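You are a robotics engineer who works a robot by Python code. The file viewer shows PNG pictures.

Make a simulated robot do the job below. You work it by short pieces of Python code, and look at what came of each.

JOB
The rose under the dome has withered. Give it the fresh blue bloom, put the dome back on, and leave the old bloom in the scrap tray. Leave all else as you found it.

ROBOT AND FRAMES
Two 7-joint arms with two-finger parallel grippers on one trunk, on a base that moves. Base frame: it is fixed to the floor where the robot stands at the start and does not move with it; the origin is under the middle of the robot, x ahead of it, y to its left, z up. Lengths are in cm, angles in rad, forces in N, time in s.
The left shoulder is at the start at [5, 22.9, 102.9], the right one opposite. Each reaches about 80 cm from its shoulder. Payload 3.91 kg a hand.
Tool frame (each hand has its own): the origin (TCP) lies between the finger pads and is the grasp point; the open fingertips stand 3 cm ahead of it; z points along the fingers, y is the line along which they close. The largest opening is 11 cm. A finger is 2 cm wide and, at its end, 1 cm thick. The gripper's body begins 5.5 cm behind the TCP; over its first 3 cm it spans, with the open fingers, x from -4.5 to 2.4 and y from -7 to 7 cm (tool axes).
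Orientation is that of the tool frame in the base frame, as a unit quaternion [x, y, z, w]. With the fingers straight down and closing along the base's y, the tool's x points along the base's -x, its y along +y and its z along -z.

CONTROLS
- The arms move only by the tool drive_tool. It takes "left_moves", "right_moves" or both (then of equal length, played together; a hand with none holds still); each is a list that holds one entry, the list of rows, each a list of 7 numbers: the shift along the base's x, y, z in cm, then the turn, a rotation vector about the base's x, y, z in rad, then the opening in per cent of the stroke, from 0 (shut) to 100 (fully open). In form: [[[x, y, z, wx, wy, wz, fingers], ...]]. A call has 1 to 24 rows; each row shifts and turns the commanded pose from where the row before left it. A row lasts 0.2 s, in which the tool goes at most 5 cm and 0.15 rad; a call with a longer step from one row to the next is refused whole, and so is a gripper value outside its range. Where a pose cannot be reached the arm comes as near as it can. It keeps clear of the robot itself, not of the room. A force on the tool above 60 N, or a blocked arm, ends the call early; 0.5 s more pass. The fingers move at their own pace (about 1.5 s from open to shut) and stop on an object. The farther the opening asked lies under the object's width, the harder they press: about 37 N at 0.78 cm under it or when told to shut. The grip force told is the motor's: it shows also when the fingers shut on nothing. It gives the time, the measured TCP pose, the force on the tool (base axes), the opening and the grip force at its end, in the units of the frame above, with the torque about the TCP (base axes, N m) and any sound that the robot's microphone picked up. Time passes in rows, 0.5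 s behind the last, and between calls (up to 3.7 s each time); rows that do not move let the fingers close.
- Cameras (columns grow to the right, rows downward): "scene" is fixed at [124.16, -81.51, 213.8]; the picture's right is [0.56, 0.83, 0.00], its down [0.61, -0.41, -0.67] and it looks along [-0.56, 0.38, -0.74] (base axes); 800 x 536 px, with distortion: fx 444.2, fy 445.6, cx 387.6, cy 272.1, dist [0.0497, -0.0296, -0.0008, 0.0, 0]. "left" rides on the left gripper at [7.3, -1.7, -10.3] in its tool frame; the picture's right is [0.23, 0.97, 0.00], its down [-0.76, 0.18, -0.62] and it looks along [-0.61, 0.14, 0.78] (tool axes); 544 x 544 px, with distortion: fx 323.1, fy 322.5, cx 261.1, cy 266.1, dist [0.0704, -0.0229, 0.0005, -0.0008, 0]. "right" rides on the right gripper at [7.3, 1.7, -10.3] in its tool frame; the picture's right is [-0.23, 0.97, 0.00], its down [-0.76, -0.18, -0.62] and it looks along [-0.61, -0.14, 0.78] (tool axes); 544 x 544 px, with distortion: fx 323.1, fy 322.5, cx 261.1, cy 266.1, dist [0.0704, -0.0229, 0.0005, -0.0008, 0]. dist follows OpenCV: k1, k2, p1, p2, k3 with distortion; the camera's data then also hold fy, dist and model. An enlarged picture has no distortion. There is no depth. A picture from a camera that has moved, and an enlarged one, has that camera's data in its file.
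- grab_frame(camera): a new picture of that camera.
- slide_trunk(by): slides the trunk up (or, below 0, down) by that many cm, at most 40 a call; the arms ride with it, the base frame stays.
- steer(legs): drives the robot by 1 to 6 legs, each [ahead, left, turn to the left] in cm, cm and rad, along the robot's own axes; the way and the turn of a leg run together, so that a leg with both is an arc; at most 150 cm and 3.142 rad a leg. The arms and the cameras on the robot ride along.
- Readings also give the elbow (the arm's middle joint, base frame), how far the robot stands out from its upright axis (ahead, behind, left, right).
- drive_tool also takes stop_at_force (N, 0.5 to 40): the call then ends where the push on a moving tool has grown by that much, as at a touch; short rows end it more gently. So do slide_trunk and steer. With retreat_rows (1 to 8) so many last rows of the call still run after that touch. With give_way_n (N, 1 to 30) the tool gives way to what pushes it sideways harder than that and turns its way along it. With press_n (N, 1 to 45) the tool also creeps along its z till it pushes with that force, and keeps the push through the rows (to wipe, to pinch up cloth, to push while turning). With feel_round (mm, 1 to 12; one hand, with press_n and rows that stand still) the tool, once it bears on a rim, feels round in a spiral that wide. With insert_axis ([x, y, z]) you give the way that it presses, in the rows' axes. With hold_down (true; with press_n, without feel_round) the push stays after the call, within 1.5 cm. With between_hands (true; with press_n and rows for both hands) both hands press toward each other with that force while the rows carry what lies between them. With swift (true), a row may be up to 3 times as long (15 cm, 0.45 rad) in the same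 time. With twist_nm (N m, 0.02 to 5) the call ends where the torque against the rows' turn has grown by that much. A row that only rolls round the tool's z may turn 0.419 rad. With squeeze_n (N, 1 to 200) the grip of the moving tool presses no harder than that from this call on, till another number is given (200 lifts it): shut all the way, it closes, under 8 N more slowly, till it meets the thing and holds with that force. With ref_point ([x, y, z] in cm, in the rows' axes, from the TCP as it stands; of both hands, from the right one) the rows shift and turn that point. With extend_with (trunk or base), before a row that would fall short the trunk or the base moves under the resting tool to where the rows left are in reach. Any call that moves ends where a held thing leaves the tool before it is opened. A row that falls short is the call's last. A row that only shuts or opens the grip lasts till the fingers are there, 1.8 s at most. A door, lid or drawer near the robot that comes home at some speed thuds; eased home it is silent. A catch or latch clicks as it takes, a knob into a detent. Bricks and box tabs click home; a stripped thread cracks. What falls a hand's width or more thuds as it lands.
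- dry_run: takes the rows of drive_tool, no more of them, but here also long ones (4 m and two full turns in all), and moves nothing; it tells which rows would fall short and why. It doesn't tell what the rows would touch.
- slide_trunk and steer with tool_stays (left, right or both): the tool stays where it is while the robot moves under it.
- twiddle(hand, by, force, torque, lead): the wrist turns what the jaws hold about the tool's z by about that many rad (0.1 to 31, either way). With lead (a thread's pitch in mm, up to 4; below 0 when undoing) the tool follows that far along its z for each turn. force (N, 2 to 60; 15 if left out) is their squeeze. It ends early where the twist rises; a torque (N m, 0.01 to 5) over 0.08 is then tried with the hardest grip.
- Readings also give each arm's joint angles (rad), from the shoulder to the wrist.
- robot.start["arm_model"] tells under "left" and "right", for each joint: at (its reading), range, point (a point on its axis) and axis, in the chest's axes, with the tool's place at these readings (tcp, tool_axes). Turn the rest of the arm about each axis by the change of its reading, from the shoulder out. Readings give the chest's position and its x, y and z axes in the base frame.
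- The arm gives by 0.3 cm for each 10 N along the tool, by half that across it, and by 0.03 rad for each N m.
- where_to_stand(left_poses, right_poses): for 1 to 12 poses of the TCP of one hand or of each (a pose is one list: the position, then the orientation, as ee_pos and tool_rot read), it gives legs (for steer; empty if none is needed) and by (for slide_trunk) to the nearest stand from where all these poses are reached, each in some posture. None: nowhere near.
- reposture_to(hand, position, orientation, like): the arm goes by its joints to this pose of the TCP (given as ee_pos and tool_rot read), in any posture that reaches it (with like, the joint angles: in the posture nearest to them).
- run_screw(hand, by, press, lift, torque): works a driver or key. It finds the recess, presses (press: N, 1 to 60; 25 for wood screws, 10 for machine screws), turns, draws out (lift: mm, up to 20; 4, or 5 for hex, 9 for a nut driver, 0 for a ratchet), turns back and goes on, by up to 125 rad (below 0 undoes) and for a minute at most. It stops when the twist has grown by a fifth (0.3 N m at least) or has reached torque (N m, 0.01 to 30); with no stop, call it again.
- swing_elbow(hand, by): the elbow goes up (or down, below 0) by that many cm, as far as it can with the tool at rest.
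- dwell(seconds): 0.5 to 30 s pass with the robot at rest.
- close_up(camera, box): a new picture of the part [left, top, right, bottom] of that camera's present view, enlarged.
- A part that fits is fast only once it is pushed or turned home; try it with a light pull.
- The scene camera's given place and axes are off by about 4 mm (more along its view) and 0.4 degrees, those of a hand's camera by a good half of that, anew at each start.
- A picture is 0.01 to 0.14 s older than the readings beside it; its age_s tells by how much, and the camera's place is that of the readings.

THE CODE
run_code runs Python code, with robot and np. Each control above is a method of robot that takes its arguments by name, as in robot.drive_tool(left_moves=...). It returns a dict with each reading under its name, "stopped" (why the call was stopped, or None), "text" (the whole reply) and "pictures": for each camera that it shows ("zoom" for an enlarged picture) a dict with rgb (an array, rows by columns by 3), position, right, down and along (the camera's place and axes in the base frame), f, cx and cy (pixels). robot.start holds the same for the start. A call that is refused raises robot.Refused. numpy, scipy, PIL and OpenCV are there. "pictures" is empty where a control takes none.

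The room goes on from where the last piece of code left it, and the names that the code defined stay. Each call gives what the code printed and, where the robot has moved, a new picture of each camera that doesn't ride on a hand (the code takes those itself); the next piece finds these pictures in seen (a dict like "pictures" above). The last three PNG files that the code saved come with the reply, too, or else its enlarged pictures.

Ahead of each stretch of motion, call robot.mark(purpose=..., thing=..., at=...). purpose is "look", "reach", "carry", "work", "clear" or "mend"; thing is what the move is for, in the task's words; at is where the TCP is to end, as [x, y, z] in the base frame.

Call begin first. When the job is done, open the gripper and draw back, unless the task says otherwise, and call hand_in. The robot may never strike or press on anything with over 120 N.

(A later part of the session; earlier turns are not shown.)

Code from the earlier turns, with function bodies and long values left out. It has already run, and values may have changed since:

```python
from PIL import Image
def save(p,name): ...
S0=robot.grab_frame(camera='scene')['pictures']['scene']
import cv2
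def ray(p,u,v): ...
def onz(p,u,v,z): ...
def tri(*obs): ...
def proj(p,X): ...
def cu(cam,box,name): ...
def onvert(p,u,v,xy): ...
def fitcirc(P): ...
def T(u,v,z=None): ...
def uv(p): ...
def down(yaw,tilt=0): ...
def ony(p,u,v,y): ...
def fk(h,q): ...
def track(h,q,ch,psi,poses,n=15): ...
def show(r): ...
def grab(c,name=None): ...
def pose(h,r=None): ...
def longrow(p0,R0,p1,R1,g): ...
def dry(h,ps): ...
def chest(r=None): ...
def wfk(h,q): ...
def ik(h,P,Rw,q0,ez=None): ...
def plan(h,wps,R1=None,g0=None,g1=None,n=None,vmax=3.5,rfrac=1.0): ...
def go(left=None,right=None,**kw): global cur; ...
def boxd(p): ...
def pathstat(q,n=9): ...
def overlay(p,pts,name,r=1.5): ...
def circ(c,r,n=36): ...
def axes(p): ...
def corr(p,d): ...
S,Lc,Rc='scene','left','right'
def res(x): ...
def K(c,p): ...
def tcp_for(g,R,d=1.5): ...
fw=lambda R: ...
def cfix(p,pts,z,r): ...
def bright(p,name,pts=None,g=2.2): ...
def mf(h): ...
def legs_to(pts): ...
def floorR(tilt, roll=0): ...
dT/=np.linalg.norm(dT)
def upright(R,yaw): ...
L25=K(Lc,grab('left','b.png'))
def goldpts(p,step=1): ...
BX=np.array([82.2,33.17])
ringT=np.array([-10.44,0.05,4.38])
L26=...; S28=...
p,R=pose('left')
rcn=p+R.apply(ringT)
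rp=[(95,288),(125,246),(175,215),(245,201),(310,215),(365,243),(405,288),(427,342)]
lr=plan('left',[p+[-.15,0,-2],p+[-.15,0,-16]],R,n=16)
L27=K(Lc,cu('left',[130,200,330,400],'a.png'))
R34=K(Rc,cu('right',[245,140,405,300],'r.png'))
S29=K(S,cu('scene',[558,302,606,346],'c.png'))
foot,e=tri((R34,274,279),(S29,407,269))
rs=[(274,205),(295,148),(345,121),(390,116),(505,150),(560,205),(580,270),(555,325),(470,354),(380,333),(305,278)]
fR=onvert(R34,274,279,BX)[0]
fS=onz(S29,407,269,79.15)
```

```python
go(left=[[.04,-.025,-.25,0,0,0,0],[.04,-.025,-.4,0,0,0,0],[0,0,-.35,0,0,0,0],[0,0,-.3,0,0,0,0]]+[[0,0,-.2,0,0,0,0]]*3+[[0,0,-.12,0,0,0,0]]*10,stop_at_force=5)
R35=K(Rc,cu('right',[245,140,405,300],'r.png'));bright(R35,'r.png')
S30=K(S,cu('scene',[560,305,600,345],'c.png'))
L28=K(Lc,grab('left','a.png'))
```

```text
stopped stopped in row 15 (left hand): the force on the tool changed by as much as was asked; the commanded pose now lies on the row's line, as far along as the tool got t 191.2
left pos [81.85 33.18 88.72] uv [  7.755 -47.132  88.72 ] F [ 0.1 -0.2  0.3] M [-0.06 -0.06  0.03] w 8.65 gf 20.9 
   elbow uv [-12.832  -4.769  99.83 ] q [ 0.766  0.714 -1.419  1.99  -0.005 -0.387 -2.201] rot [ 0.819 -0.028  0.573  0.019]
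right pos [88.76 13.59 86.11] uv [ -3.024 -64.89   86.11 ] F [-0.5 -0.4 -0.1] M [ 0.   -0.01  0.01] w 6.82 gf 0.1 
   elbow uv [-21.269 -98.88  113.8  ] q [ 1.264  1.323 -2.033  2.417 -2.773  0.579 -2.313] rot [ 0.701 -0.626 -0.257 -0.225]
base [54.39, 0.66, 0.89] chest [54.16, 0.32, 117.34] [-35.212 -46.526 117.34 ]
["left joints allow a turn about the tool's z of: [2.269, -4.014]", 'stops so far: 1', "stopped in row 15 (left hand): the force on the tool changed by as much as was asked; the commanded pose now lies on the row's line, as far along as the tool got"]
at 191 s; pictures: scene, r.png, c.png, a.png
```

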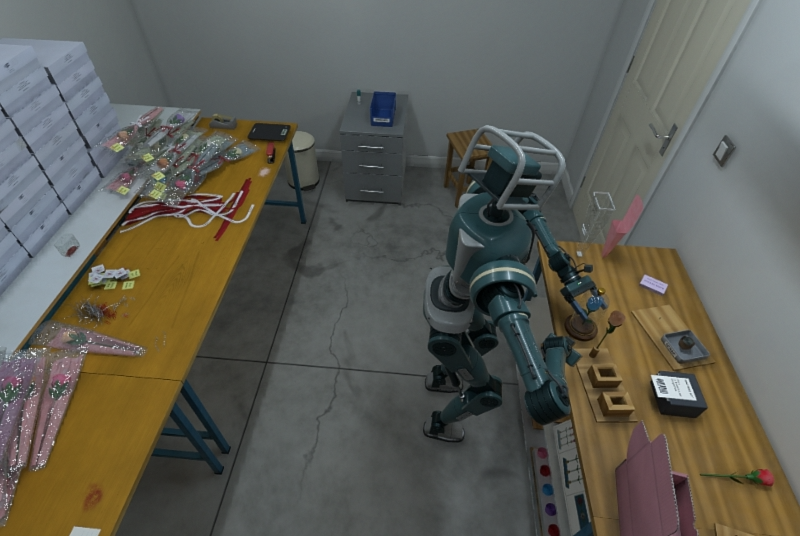

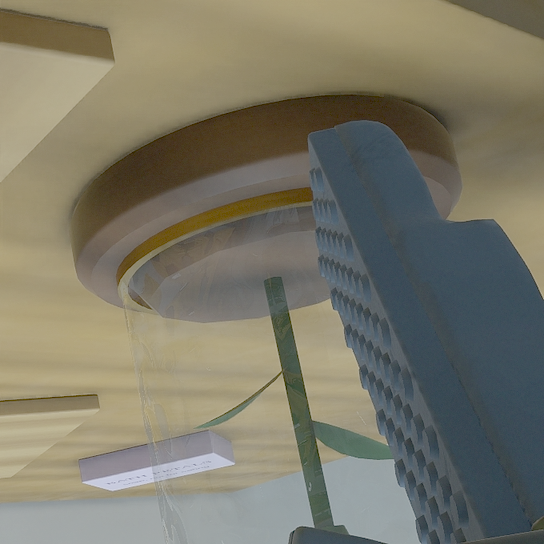

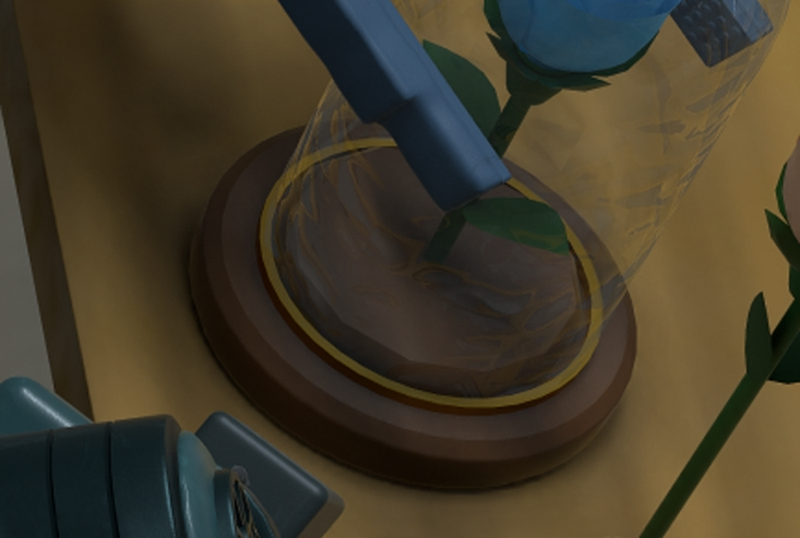

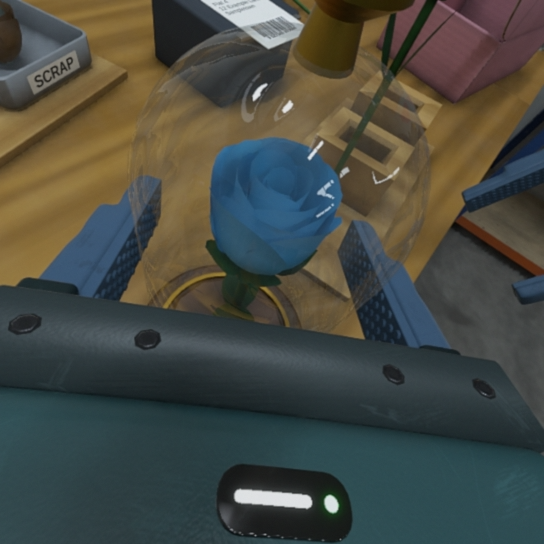

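```python
p,R=pose('left');pe=p-15*fw(R)+[0,0,3]
lr=[[0,0,0,0,0,0,100]]+plan('left',[pe],R,n=10,g0=100)
t=robot.dry_run(left_moves=[lr])['text'];print(t,uv(pe))
robot.mark(purpose='clear',thing='dome',at=[float(x) for x in pe])
if 'every row' in t: go(left=lr)
L29=K(Lc,grab('left','a.png'))
Sf=grab('scene')
S31=cu('scene',[540,240,740,440],'b.png')
S32=cu('scene',[560,280,625,345],'c.png')
```

```text
every row is in reach [ -0.946 -34.914  91.72 ]
stopped None t 194.2
left pos [66.84 34.37 91.8 ] uv [ -0.834 -34.765  91.8  ] F [-0.4 -1.   0.3] M [-0.03  0.02 -0.02] w 10.96 gf 0.0 
   elbow uv [-24.785   5.361 106.78 ] q [ 0.438  1.243 -1.197  2.354 -0.227 -0.202 -2.04 ] rot [ 0.819 -0.028  0.573  0.019]
right pos [88.77 13.59 86.12] uv [ -3.018 -64.897  86.12 ] F [0.3 0.5 0. ] M [-0.01 -0.02 -0.01] w 6.82 gf 0.1 
   elbow uv [-21.269 -98.88  113.8  ] q [ 1.264  1.323 -2.033  2.416 -2.773  0.579 -2.313] rot [ 0.701 -0.626 -0.257 -0.225]
base [54.39, 0.66, 0.89] chest [54.16, 0.32, 117.35] [-35.212 -46.526 117.35 ]
["left joints allow a turn about the tool's z of: [2.094, -6.283]", 'stops so far: 1']
at 194 s; pictures: scene, a.png, b.png, c.png
```

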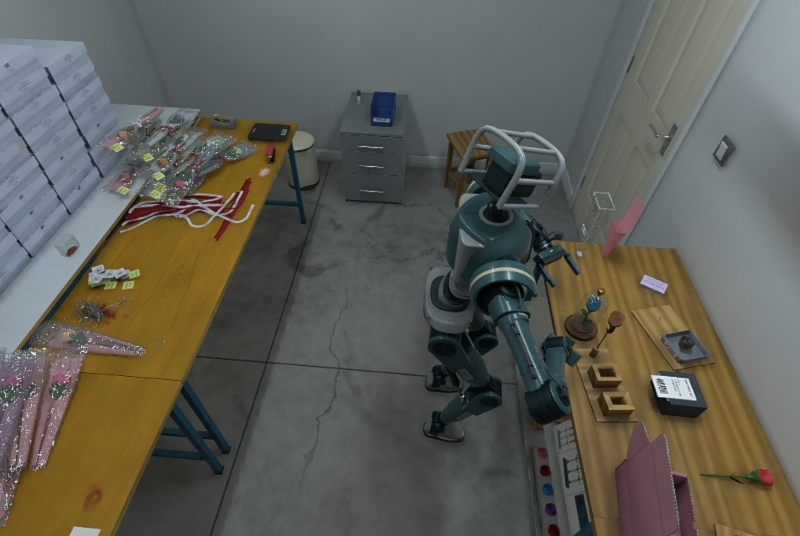

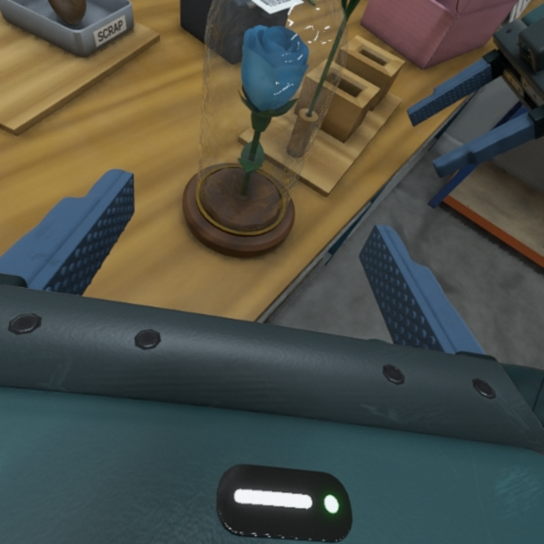

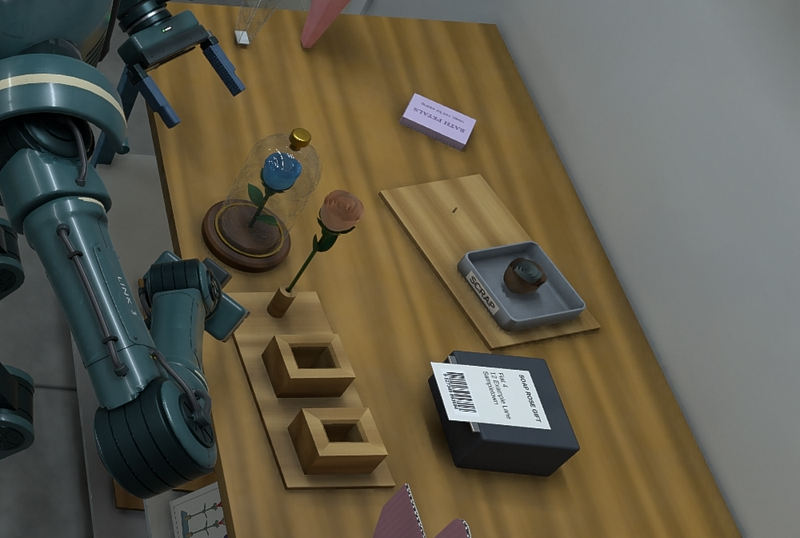

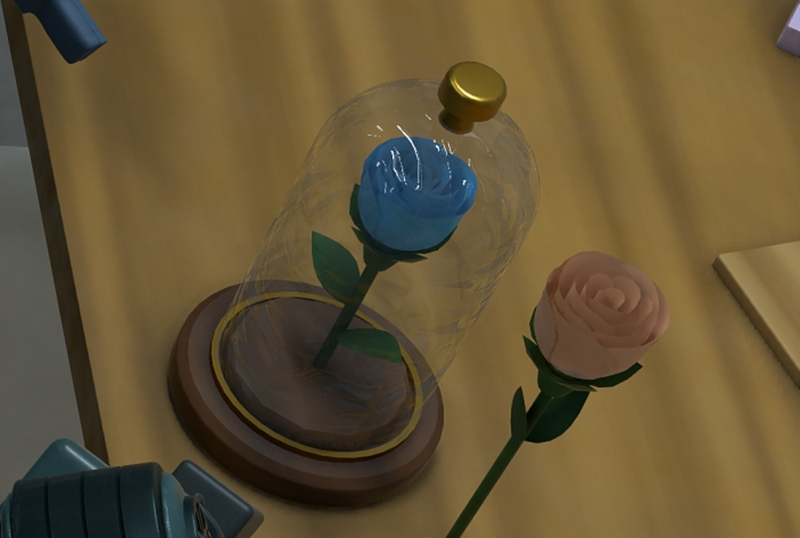

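```python
A=cv2.GaussianBlur(np.array(S0['rgb']).astype(np.float32),(3,3),0);B=cv2.GaussianBlur(np.array(Sf['rgb']).astype(np.float32),(3,3),0)
Image.fromarray(np.clip(np.abs(A-B)*6,0,255).astype(np.uint8)).save('a.png')
L30=cu('left',[215,15,335,135],'b.png')
```

```text
at 194 s; pictures: a.png, b.png
```

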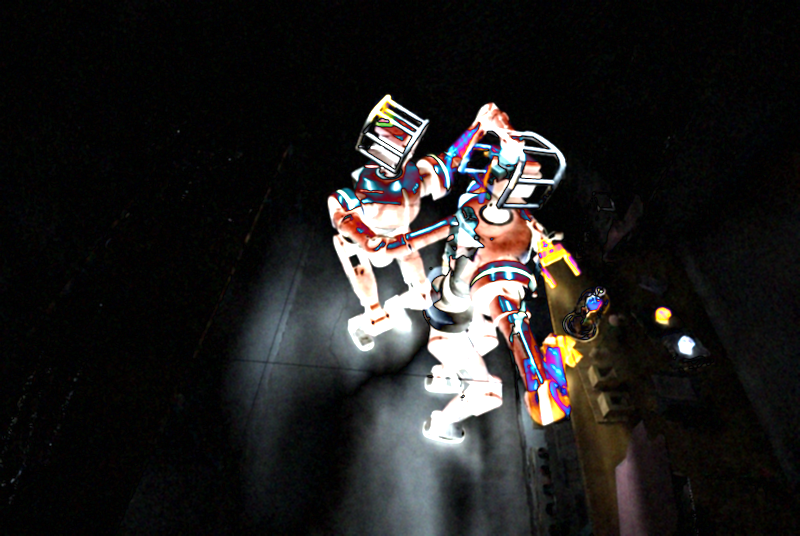

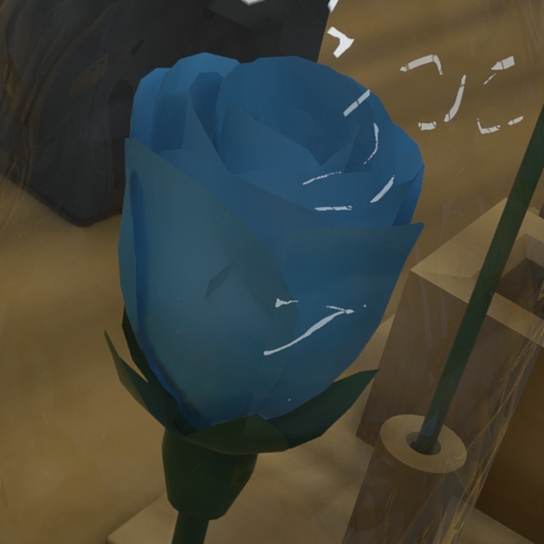

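Request:
hand_in()

```text
Handed in.
```

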